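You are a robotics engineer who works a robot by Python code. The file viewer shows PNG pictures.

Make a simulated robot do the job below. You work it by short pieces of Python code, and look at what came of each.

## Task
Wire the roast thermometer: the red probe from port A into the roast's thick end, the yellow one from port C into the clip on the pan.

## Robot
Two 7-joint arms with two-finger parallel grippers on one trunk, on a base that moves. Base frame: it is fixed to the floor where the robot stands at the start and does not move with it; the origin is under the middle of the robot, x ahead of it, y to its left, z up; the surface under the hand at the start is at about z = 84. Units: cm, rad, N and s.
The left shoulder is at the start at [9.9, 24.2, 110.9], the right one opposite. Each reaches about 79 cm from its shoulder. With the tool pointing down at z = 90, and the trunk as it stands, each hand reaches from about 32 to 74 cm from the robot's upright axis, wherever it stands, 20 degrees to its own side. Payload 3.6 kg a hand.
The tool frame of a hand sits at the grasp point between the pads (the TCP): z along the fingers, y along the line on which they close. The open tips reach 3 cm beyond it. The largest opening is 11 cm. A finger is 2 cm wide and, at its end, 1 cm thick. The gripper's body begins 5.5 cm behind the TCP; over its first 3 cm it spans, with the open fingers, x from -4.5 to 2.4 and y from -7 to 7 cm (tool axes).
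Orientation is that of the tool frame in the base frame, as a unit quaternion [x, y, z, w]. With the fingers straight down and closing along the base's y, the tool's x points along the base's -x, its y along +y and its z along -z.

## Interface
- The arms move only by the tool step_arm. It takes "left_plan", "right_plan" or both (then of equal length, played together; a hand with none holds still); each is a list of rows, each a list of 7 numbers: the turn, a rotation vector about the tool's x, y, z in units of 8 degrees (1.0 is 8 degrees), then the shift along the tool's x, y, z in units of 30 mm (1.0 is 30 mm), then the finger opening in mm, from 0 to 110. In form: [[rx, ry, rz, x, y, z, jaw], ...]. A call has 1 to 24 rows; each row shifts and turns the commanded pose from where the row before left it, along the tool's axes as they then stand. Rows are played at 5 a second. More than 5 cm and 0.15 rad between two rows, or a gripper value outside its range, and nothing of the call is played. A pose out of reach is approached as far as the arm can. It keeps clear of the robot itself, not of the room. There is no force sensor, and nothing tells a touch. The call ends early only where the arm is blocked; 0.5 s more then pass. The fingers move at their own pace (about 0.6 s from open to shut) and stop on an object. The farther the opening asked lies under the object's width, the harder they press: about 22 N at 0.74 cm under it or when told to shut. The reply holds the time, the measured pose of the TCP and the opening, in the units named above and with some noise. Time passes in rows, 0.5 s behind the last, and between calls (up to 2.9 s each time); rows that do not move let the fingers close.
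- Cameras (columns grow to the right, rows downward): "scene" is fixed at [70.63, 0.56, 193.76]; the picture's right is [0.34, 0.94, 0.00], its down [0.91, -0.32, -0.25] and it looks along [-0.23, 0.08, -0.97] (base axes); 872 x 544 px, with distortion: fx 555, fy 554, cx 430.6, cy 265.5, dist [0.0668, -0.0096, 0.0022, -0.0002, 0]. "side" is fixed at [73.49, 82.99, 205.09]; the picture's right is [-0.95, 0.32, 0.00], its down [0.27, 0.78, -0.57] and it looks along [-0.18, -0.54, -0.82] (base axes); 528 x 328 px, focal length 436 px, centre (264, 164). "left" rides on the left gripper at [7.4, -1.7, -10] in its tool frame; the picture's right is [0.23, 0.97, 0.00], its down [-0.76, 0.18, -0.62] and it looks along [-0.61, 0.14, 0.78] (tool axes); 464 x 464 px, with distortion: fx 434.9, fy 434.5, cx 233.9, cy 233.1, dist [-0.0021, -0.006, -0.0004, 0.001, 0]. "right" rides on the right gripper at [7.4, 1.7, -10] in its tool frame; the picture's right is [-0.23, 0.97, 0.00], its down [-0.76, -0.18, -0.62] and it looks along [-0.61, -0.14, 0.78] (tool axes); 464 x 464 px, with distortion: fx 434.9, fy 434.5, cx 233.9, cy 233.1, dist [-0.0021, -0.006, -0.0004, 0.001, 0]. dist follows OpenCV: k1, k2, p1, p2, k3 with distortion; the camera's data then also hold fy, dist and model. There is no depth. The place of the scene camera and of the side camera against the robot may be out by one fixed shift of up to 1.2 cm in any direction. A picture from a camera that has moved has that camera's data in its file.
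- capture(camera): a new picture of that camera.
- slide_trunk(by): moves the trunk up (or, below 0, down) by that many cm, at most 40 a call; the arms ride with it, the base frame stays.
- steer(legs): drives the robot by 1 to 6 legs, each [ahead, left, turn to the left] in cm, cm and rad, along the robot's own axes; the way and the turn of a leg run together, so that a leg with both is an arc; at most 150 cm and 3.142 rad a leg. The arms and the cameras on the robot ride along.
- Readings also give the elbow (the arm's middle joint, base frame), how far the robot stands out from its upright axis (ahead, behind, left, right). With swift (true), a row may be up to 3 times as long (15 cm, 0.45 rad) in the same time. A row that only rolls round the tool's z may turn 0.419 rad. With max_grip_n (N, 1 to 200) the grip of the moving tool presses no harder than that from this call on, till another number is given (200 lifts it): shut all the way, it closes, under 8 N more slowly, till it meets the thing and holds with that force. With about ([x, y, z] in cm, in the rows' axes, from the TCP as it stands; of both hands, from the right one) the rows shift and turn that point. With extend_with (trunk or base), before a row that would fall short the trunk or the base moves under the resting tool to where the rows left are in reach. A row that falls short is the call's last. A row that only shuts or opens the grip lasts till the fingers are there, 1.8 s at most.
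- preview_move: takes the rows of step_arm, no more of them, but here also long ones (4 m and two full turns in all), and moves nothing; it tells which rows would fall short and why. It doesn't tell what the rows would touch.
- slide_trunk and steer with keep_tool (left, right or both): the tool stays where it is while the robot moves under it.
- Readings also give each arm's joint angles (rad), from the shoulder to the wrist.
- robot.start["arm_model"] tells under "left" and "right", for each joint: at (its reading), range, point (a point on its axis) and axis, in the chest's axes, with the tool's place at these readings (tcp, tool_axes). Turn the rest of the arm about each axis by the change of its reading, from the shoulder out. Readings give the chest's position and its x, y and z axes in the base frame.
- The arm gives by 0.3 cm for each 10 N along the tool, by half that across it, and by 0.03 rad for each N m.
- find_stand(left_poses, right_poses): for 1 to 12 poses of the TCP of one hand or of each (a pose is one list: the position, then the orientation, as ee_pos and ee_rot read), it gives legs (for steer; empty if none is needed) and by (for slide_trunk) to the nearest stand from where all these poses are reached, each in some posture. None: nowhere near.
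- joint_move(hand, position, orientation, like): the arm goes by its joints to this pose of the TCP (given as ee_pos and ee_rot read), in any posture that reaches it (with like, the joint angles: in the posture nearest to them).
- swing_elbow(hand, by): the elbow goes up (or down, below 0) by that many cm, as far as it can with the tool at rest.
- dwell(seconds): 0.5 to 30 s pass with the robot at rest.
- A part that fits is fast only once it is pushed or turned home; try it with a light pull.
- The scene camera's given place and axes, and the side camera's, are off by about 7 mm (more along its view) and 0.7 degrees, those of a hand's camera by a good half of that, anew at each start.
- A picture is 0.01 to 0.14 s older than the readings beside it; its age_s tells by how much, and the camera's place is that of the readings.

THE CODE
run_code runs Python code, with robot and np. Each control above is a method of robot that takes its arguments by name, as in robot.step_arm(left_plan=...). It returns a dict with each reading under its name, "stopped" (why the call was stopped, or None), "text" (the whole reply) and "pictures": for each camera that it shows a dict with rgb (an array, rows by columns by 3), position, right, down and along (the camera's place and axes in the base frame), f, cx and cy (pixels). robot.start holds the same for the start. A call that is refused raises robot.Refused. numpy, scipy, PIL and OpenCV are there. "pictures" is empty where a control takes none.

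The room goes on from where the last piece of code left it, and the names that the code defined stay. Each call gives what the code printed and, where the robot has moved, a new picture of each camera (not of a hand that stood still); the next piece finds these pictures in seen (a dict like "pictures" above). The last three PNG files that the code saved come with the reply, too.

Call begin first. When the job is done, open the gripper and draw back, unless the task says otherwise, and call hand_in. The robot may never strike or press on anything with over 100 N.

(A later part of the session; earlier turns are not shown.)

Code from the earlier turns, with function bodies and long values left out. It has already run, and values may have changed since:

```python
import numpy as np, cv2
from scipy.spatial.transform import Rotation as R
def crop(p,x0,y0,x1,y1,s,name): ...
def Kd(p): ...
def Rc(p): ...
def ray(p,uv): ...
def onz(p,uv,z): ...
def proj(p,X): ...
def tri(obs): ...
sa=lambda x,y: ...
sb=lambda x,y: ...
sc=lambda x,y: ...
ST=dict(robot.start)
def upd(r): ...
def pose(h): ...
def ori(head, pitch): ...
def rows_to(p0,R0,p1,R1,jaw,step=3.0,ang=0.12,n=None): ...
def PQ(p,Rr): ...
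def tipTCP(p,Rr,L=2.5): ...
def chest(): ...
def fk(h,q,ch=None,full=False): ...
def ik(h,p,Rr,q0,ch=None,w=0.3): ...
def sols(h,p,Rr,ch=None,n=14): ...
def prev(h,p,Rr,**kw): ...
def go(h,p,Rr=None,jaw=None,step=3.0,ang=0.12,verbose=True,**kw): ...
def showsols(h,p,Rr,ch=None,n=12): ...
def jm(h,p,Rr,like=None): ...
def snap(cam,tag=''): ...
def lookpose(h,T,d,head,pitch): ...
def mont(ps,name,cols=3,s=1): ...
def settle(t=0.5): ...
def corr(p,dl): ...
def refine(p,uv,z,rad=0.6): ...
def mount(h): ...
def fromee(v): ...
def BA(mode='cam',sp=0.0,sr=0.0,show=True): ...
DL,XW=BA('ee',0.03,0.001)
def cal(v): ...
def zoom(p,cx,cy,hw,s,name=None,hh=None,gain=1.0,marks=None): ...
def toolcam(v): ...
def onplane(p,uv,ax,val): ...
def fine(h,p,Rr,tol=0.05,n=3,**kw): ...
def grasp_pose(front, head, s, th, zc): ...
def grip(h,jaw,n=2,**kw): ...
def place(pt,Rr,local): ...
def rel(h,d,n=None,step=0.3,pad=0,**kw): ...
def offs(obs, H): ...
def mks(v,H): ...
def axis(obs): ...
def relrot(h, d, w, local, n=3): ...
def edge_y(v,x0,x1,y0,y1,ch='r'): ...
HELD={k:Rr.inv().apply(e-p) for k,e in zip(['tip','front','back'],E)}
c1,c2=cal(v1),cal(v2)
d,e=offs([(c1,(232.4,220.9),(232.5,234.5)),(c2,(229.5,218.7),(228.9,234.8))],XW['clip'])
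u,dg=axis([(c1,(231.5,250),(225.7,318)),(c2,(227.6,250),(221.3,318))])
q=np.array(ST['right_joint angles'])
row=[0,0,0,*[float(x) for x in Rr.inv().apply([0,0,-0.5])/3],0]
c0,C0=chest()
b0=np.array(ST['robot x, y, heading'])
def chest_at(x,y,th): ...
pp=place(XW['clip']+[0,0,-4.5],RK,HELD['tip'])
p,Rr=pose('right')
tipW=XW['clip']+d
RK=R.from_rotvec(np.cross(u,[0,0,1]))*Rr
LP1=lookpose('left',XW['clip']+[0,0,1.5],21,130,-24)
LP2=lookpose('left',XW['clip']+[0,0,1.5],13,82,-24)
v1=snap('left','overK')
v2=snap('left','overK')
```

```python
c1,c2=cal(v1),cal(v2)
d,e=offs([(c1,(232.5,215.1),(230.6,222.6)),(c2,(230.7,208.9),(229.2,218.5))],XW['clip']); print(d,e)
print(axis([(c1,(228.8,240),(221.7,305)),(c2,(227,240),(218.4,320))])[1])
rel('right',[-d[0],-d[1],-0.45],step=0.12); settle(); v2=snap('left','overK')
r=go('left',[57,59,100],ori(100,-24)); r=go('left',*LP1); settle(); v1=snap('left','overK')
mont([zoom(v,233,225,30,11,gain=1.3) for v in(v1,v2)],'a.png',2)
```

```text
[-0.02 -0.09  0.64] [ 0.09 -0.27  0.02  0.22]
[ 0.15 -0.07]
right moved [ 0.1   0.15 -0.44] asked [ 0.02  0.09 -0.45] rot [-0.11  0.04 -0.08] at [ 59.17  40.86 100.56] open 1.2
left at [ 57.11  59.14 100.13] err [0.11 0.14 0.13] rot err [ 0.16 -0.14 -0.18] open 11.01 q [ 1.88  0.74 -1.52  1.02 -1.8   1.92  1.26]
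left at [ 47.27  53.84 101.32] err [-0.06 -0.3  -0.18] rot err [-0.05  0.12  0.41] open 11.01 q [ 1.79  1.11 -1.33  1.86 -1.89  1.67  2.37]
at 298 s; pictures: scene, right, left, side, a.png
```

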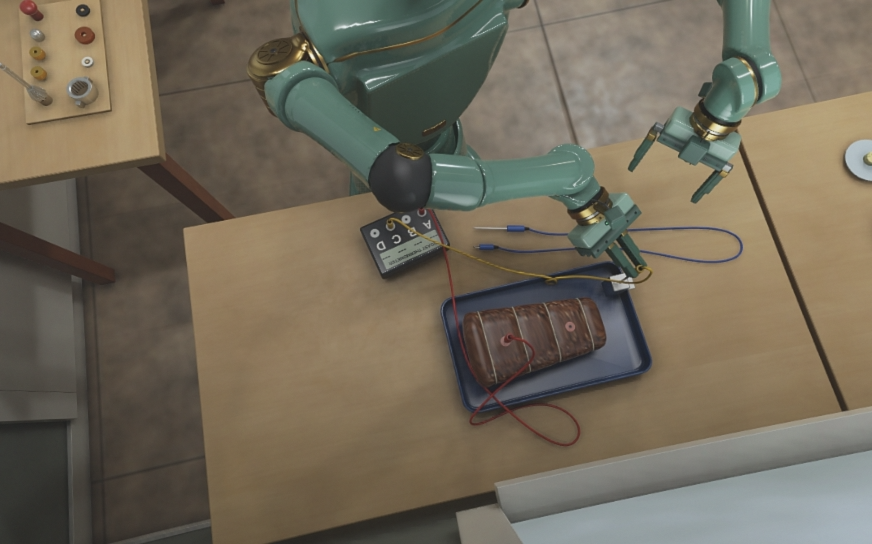

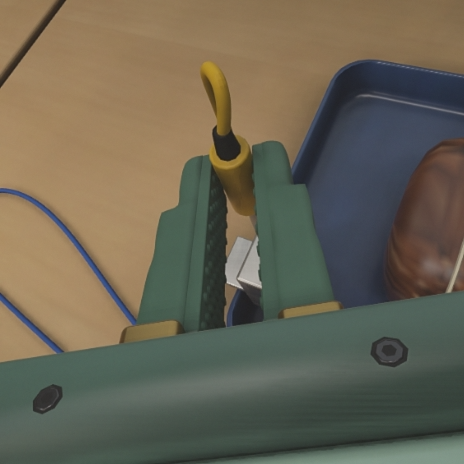

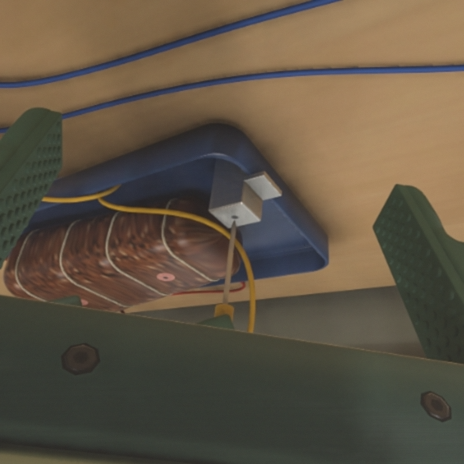

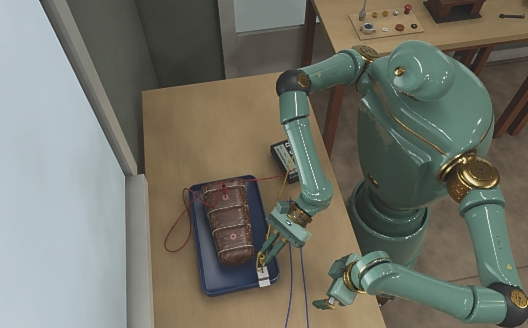

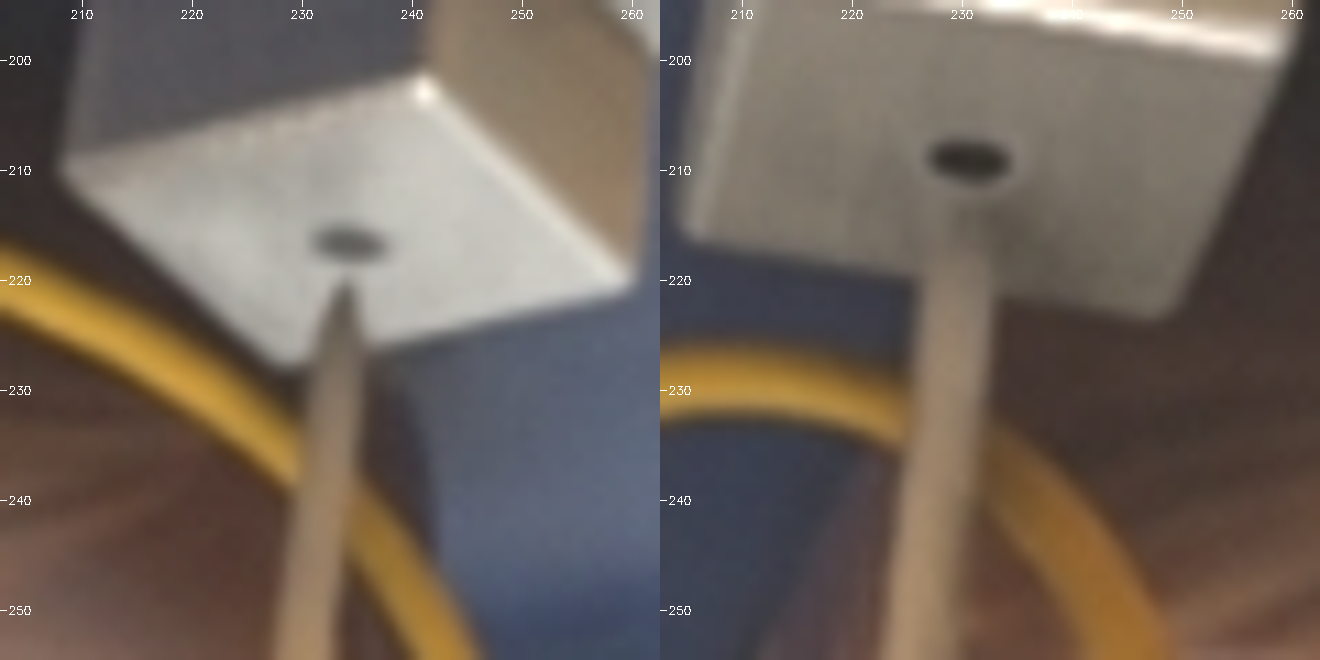

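```python
z0=pose('right')[0][2]; cmd=0; ims=[]
for i in range(11):
    r=rel('right',[0,0,-0.5],step=0.15); cmd+=0.5
    lag=cmd-(z0-pose('right')[0][2]); print('   cmd',cmd,'lag',round(lag,2),'q5',ST['right_joint angles'][4])
    vl=snap('left','insK'); ims.append(zoom(vl,233,260,70,3,gain=1.3))
    if lag>0.3 or r.get('stopped'): break
vr=snap('right','insK'); ims.append(zoom(vr,246,210,70,3,gain=1.3))
mont(ims,'a.png',4)
```

```text
right moved [ 0.08 -0.06 -0.54] asked [ 0.   0.  -0.5] rot [0.   0.16 0.15] at [ 59.13  40.78 100.06] open 1.2
   cmd 0.5 lag -0.04 q5 -2.695
right moved [-0.01  0.11 -0.48] asked [ 0.   0.  -0.5] rot [-0.1  -0.02 -0.06] at [59.12 40.89 99.58] open 1.2
   cmd 1.0 lag -0.02 q5 -2.705
right moved [-0.04  0.06 -0.5 ] asked [ 0.   0.  -0.5] rot [ 0.11 -0.04  0.08] at [59.08 40.95 99.08] open 1.2
   cmd 1.5 lag -0.02 q5 -2.723
right moved [ 0.11 -0.14 -0.35] asked [ 0.   0.  -0.5] rot [-0.11  0.04 -0.08] at [59.19 40.81 98.73] open 1.2
   cmd 2.0 lag 0.13 q5 -2.728
right moved [-0.01  0.05 -0.71] asked [ 0.   0.  -0.5] rot [-0.02  0.1   0.01] at [59.18 40.86 98.02] open 1.2
   cmd 2.5 lag -0.08 q5 -2.738
right moved [-0.11 -0.08 -0.16] asked [ 0.   0.  -0.5] rot [ 0.17 -0.49 -0.11] at [59.07 40.78 97.86] open 1.2
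   cmd 3.0 lag 0.26 q5 -2.761
right moved [ 0.11  0.14 -0.68] asked [ 0.   0.  -0.5] rot [0.11 0.12 0.23] at [59.18 40.92 97.18] open 1.2
   cmd 3.5 lag 0.08 q5 -2.766
right moved [-0.03 -0.08 -0.38] asked [ 0.   0.  -0.5] rot [-0.17  0.12 -0.22] at [59.15 40.84 96.8 ] open 1.2
   cmd 4.0 lag 0.2 q5 -2.775
right moved [-0.07 -0.04 -0.65] asked [ 0.   0.  -0.5] rot [0. 0. 0.] at [59.08 40.8  96.15] open 1.2
   cmd 4.5 lag 0.05 q5 -2.786
right moved [ 0.03  0.01 -0.1 ] asked [ 0.   0.  -0.5] rot [ 0.18 -0.38  0.06] at [59.11 40.81 96.05] open 1.2
   cmd 5.0 lag 0.45 q5 -2.8
at 309 s; pictures: scene, right, side, a.png
```

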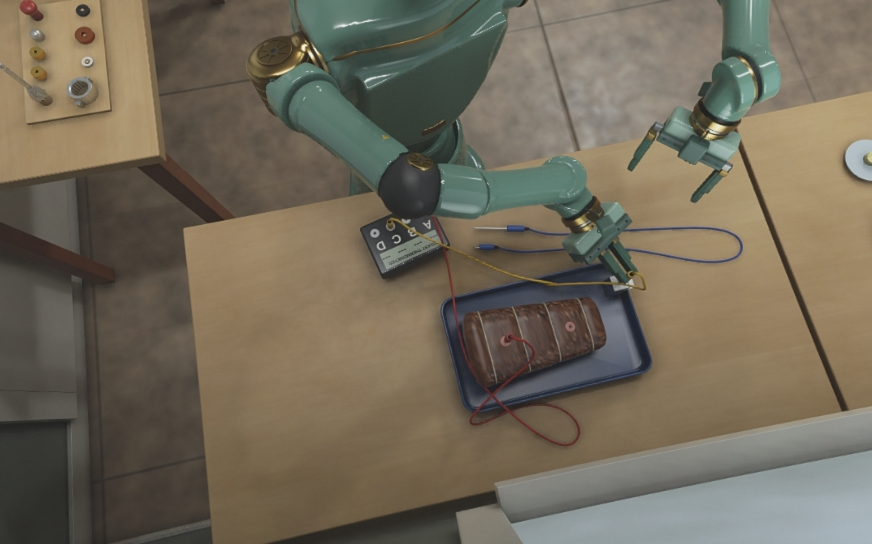

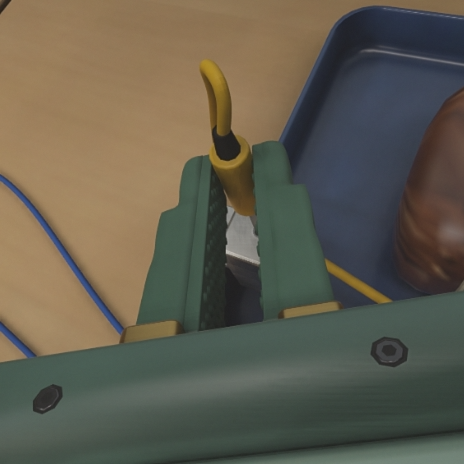

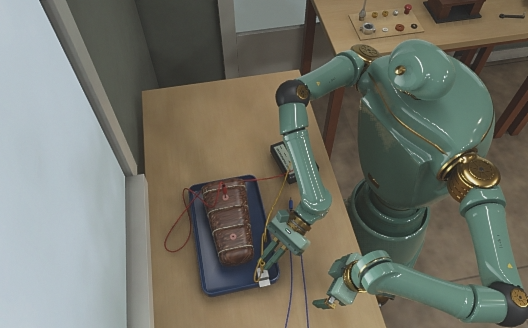

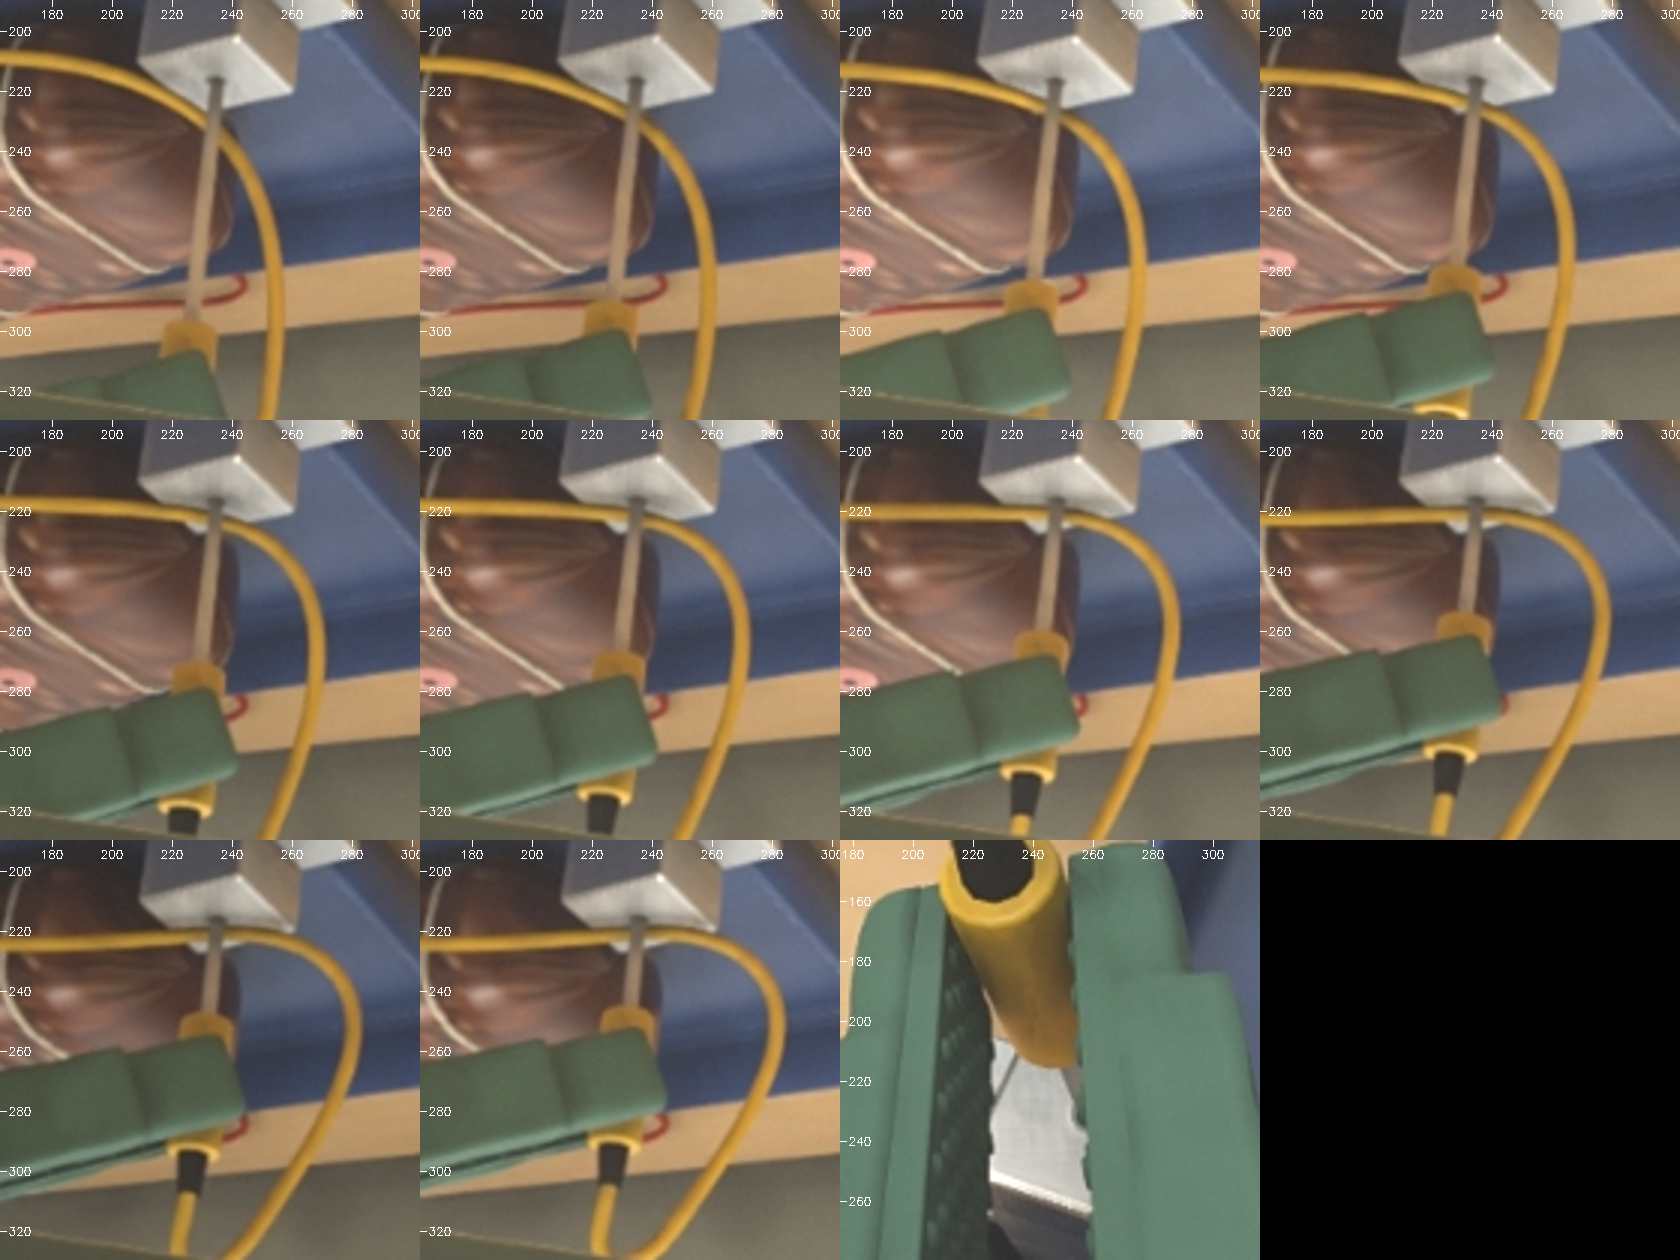

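```python
ims=[]
for dz in (-0.2,0.5,0.2,0.15):
    rel('right',[0,0,dz],step=0.1); cmd-=dz
    lag=cmd-(z0-pose('right')[0][2])
    vl=snap('left','insK'); ims.append(zoom(vl,233,255,50,4,gain=1.3)); print('   cmd',round(cmd,2),'lag',round(lag,2),'edge',round(edge_y(vl,221,228,280,298,'y'),1))
    if pose('right')[0][2]>96.2: break
mont(ims,'a.png',4)
```

```text
right moved [-0.02 -0.01 -0.03] asked [ 0.   0.  -0.2] rot [ 0.11 -0.24 -0.1 ] at [59.09 40.8  96.02] open 1.2
   cmd 5.2 lag 0.62 edge 285.5
right moved [0.05 0.01 0.01] asked [0.  0.  0.5] rot [0.04 0.27 0.06] at [59.14 40.81 96.03] open 1.2
   cmd 4.7 lag 0.13 edge 285.8
right moved [ 0.02 -0.01  0.02] asked [0.  0.  0.2] rot [-0.04  0.35  0.17] at [59.16 40.8  96.05] open 1.2
   cmd 4.5 lag -0.05 edge 286.2
right moved [ 0.02  0.   -0.01] asked [0.   0.   0.15] rot [-0.09  0.14  0.09] at [59.18 40.8  96.04] open 1.2
   cmd 4.35 lag -0.21 edge 286.7
at 311 s; pictures: scene, side, a.png
```

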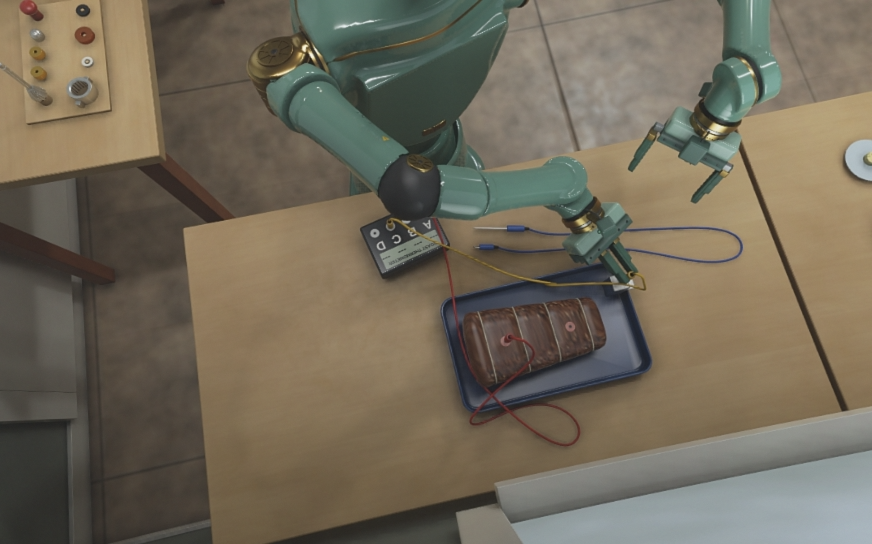

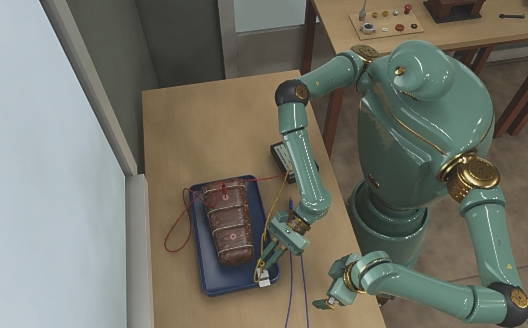

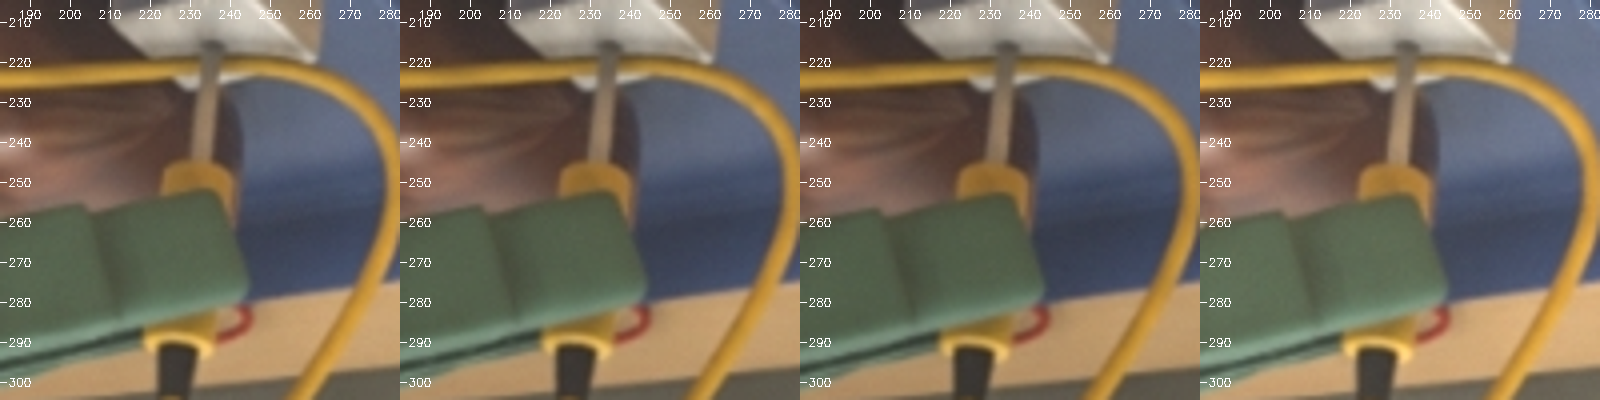

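```python
rel('right',[0,0,-0.6],step=0.12); rel('right',[0,0,0.35],step=0.12)
vl0=snap('left','relK')
grip('right',28,3); vl=snap('left','relK')
p,Rr=pose('right'); f=np.array([np.cos(np.radians(25)),np.sin(np.radians(25)),0])
r=go('right',p-4.5*f+[0,0,2.5],Rr,step=0.8)
r=go('right',p-7*f+[0,0,14],Rr,step=2)
settle(1.0); vl2=snap('left','relK')
mont([zoom(x,233,260,70,4,gain=1.3) for x in (vl0,vl,vl2)],'a.png',3)
```

```text
right moved [-0.2   0.07  0.04] asked [ 0.   0.  -0.6] rot [ 0.04 -0.51 -0.32] at [58.98 40.87 96.08] open 1.2
right moved [0.05 0.01 0.01] asked [0.   0.   0.35] rot [-0.08  0.24  0.25] at [59.03 40.88 96.09] open 1.2
right open 2.78 [59.24, 41.04, 95.93]
right at [55.04 38.85 98.49] err [-0.12 -0.29  0.06] rot err [ 0.04  0.07 -0.12] open 2.78 q [ 2.22 -0.13 -2.13  1.69 -2.79  1.27  1.7 ]
right at [ 53.08  38.2  109.84] err [ 0.18  0.12 -0.09] rot err [-0.06  0.09  0.51] open 2.78 q [ 2.45 -0.03 -1.96  1.76 -2.52  1.27  1.5 ]
at 319 s; pictures: scene, right, side, a.png
```

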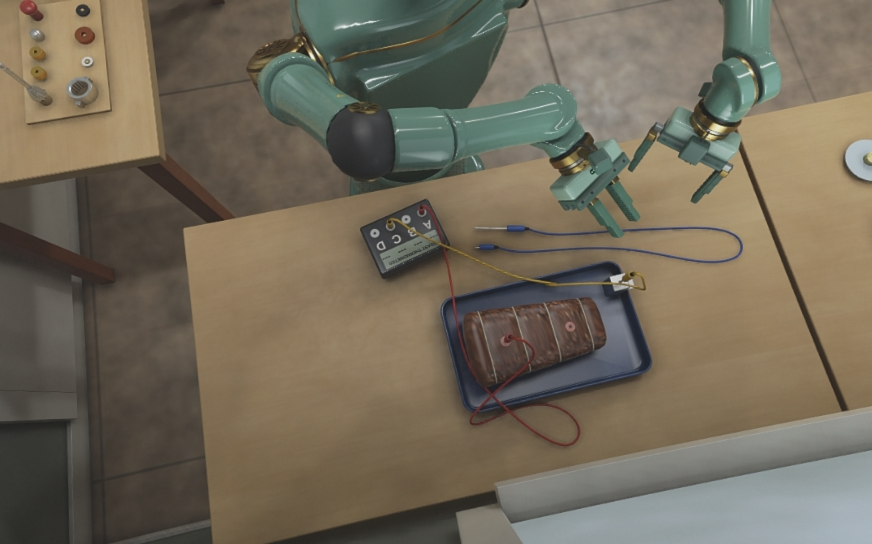

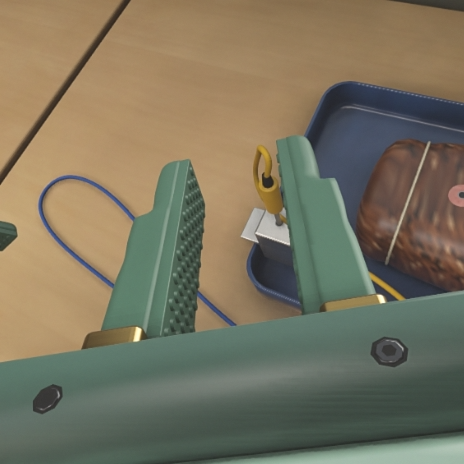

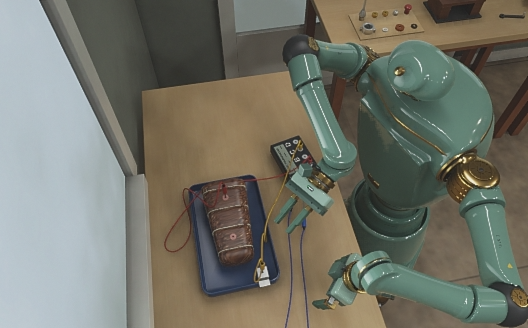

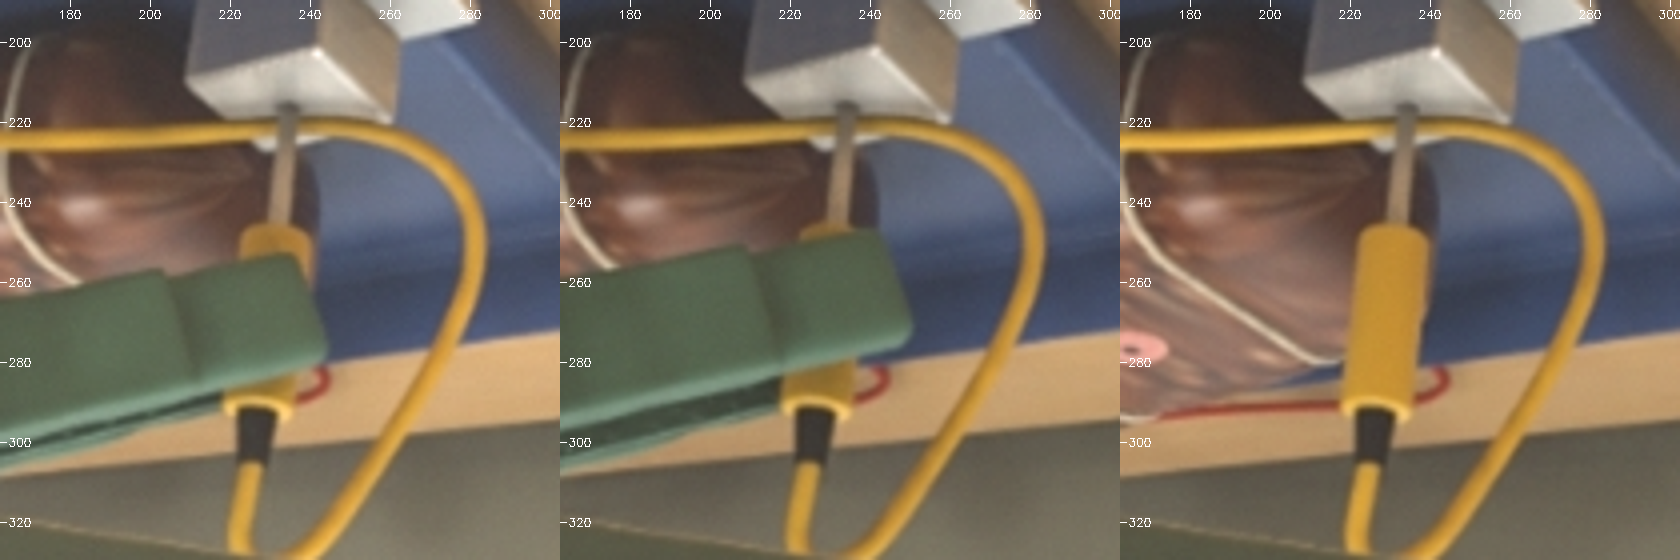

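```python
r=go('right',[50,22,122],ori(35,55),jaw=110)
r=go('right',[48,-12,118],ori(60,30))
r=go('left',[44,42,112],ori(80,-22))
p,Rr=lookpose('left',XW['C']+[0,0,1],24,78,-22); print(p)
r=go('left',p+[0,2,7],Rr); r=go('left',p,Rr); settle(); va=snap('left','final')
p,Rr=lookpose('left',XW['thick']+[0,0,2.5],23,140,-22); print(p)
r=go('left',[42,29,109],ori(110,-22)); r=go('left',p,Rr); settle(); vb=snap('left','final')
zoom(va,230,205,70,6,'a.png',gain=1.3,marks=proj(cal(va),[XW[k]+[0,0,h] for k in 'AC' for h in (0,2.85)]))
zoom(vb,233,235,70,6,'b.png',gain=1.3,marks=proj(cal(vb),[XW['thick']+[0,0,h] for h in (0,2.85,6.35)]))
```

```text
right at [ 49.74  22.09 122.13] err [-0.26  0.09  0.13] rot err [-0.01  0.04  0.04] open 10.98 q [ 2.7   0.59 -1.8   2.06 -1.97  1.19  0.88]
right at [ 47.79 -12.11 117.91] err [-0.21 -0.11 -0.09] rot err [0.44 0.25 0.15] open 10.98 q [ 2.69  1.43 -1.77  1.85 -1.75  2.09 -0.99]
left at [ 44.14  42.   112.09] err [0.14 0.   0.09] rot err [ 0.27 -0.42 -0.09] open 11.01 q [ 2.09  0.76 -1.38  1.71 -1.7   2.07  1.61]
[ 36.77  25.63 101.25]
left at [ 36.76  27.5  108.25] err [-0.01 -0.13 -0.  ] rot err [0.16 0.4  0.09] open 11.01 q [ 1.96  0.51 -1.26  2.02 -1.68  1.8   2.23]
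left at [ 36.55  25.61 101.4 ] err [-0.22 -0.02  0.15] rot err [ 0.   -0.16  0.12] open 11.01 q [ 1.83  0.48 -1.35  2.09 -1.81  1.67  2.33]
[ 47.68  27.43 106.55]
left at [ 42.17  29.16 108.93] err [ 0.17  0.16 -0.07] rot err [-0.46  0.2  -0.23] open 11.01 q [ 1.97  0.53 -1.27  1.97 -1.85  1.78  2.69]
left at [ 47.66  27.49 106.65] err [-0.02  0.06  0.1 ] rot err [0.13 0.   0.12] open 11.01 q [ 1.74  0.33 -1.09  1.87 -2.45  2.13  3.01]
at 333 s; pictures: scene, right, left, side, a.png, b.png
```

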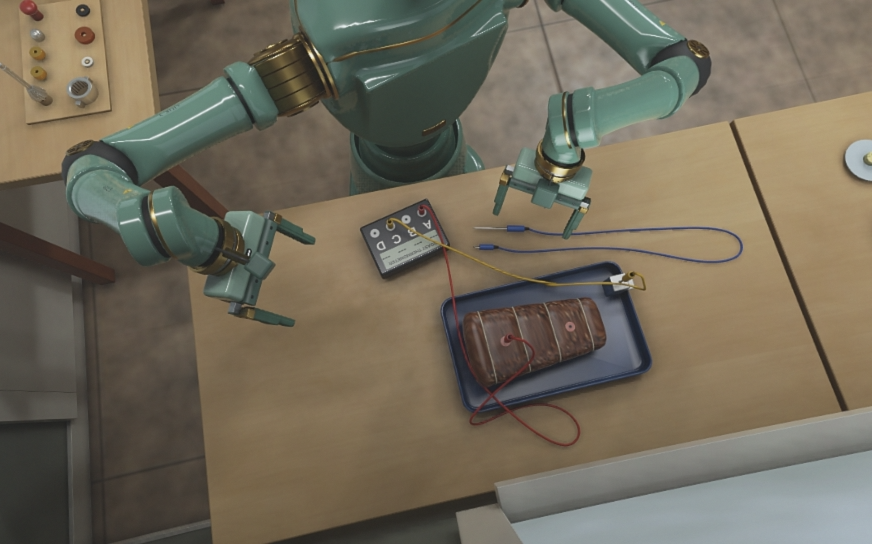

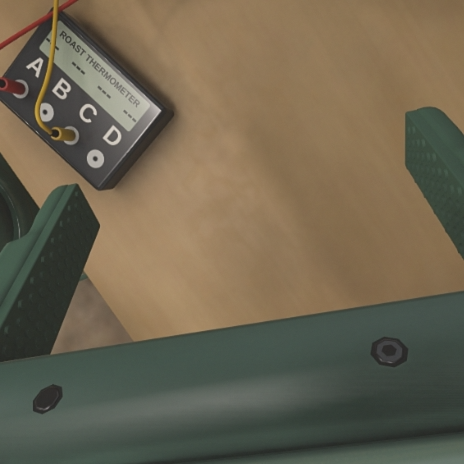

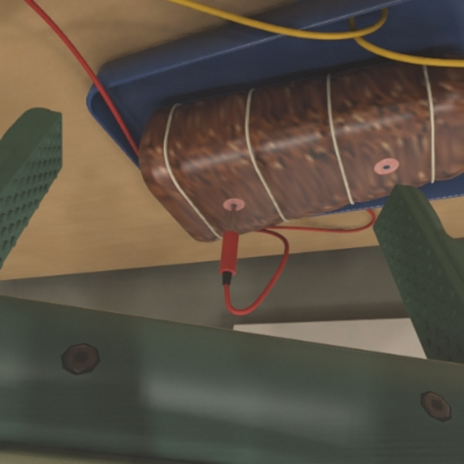

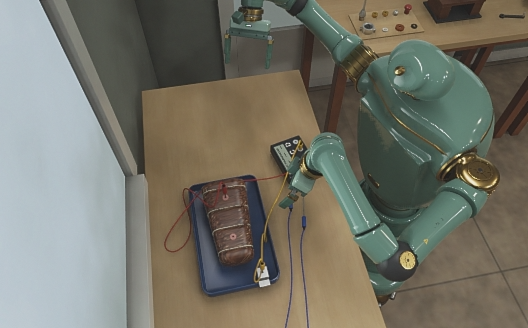

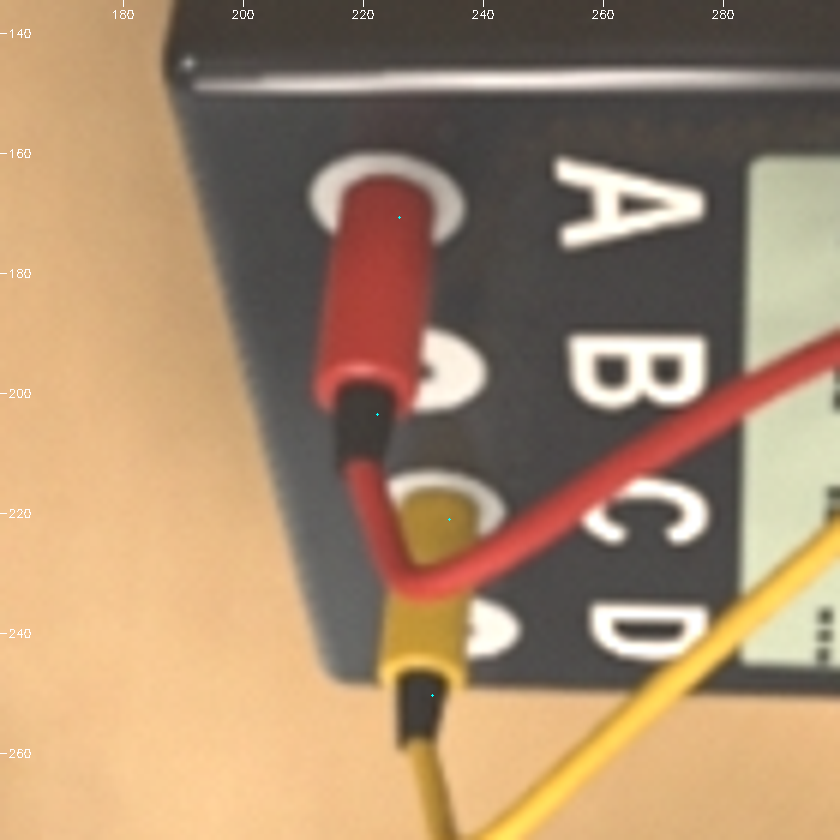

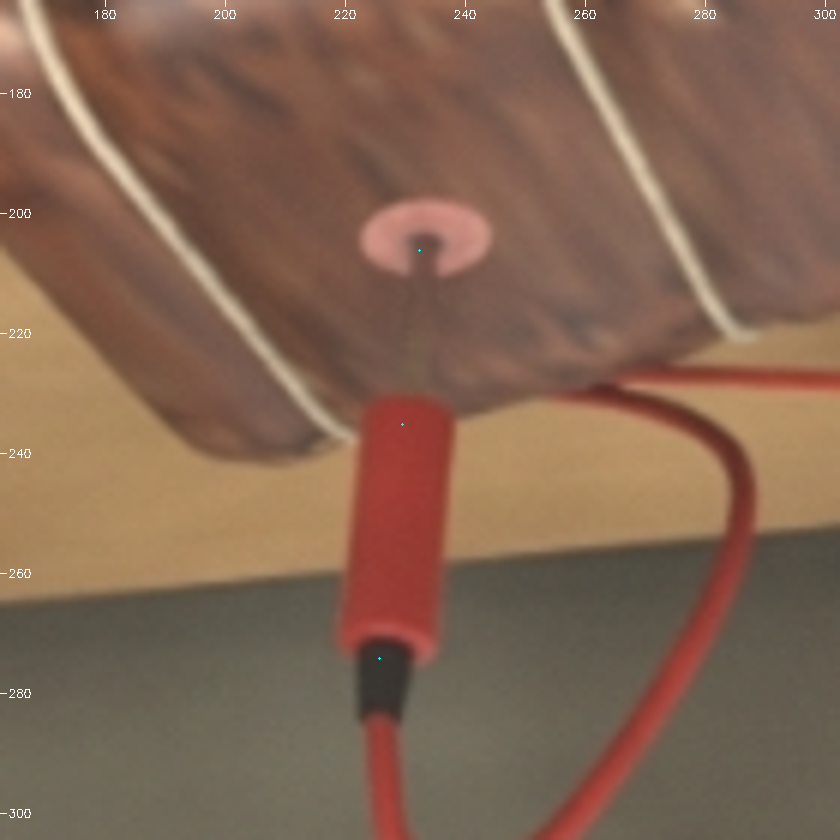

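```python
r=go('left',[42,42,120],ori(90,-10))
s0=snap('scene'); settle(5.0); s1=snap('scene')
A0=np.asarray(robot.start['pictures']['scene']['rgb'],float);A1=np.asarray(s1['rgb'],float)
bl=dict(rgb=(0.5*A0+0.5*A1).astype(np.uint8))
zoom(bl,550,320,210,3,'a.png',hh=140)
zoom(s1,510,320,160,4,'b.png',hh=135,gain=1.15)
print(ST['left_ee_pos'],ST['right_ee_pos'],ST['left_opening'],ST['right_opening'])
```

```text
left at [ 42.05  42.13 119.84] err [ 0.05  0.13 -0.16] rot err [-0.14  0.07 -0.09] open 11.01 q [ 2.25  0.65 -1.31  1.62 -1.98  2.47  1.62]
[42.07, 42.13, 119.83] [47.75, -12.02, 117.82] 11.01 10.98
at 340 s; pictures: scene, left, side, a.png, b.png
```

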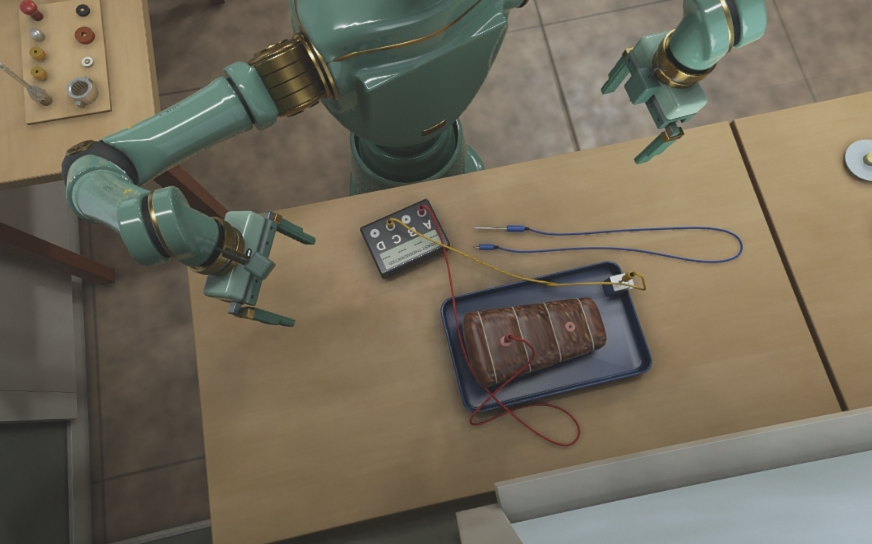

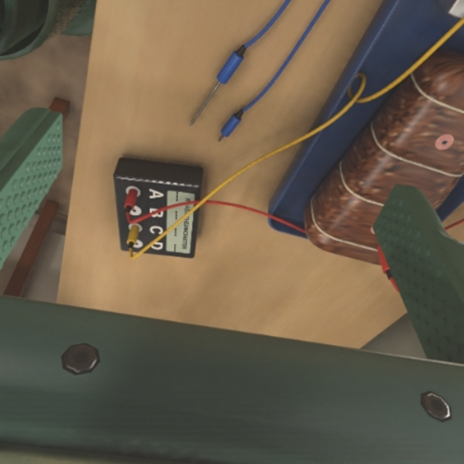

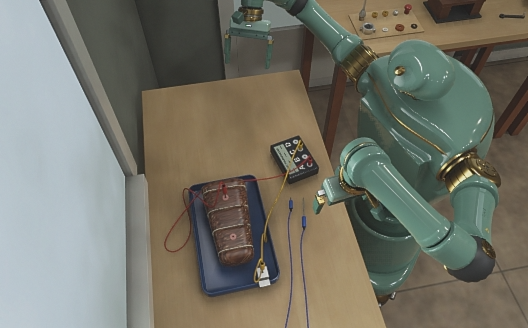

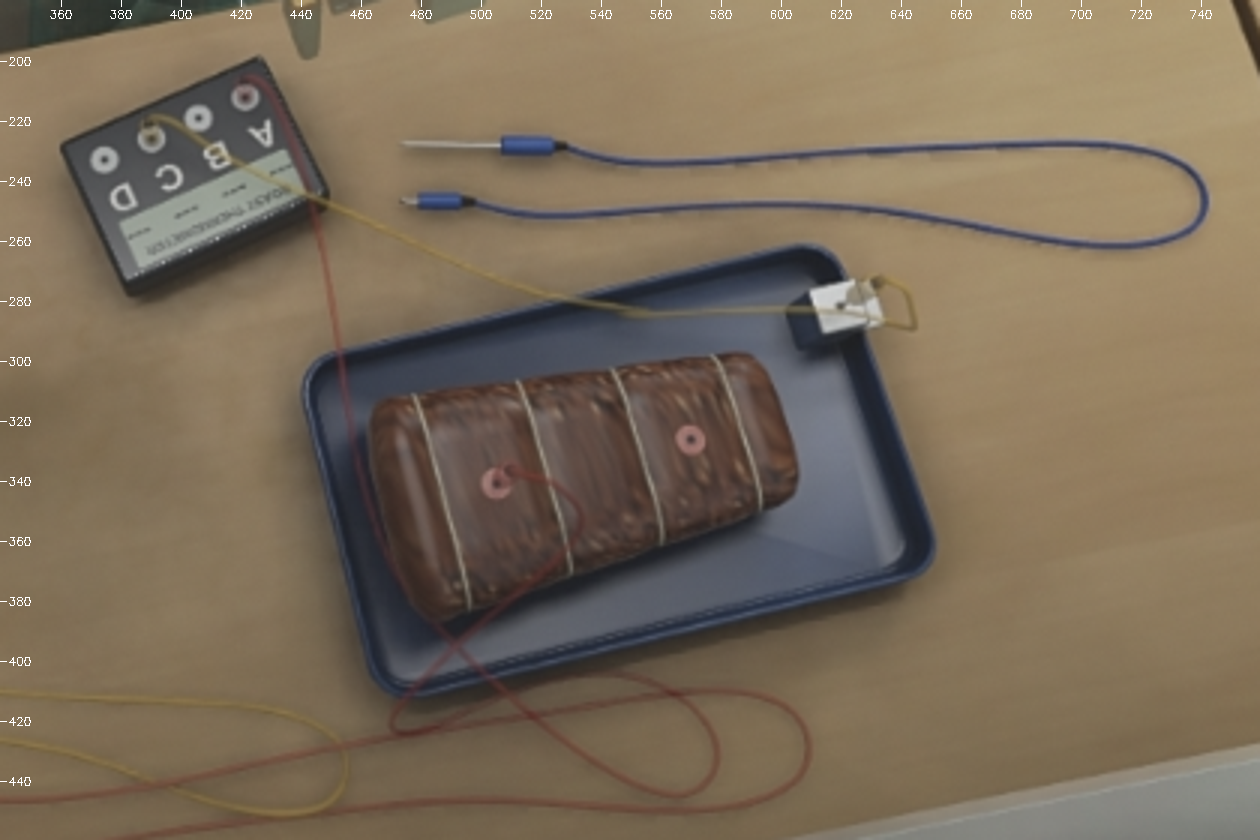

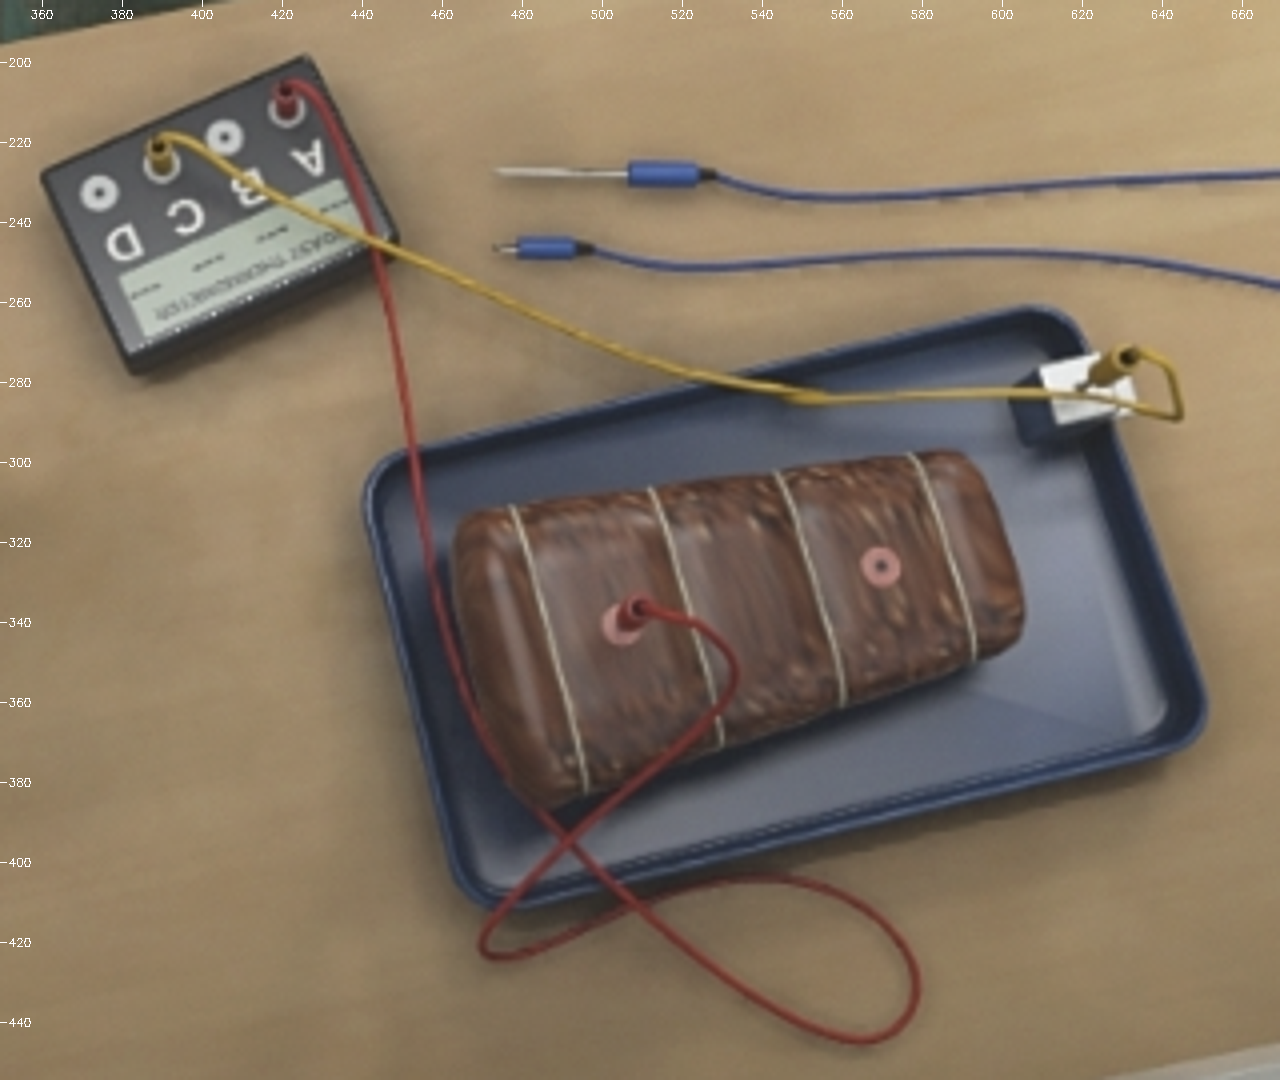

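Request:
hand_in()

```text
Handed in.
```

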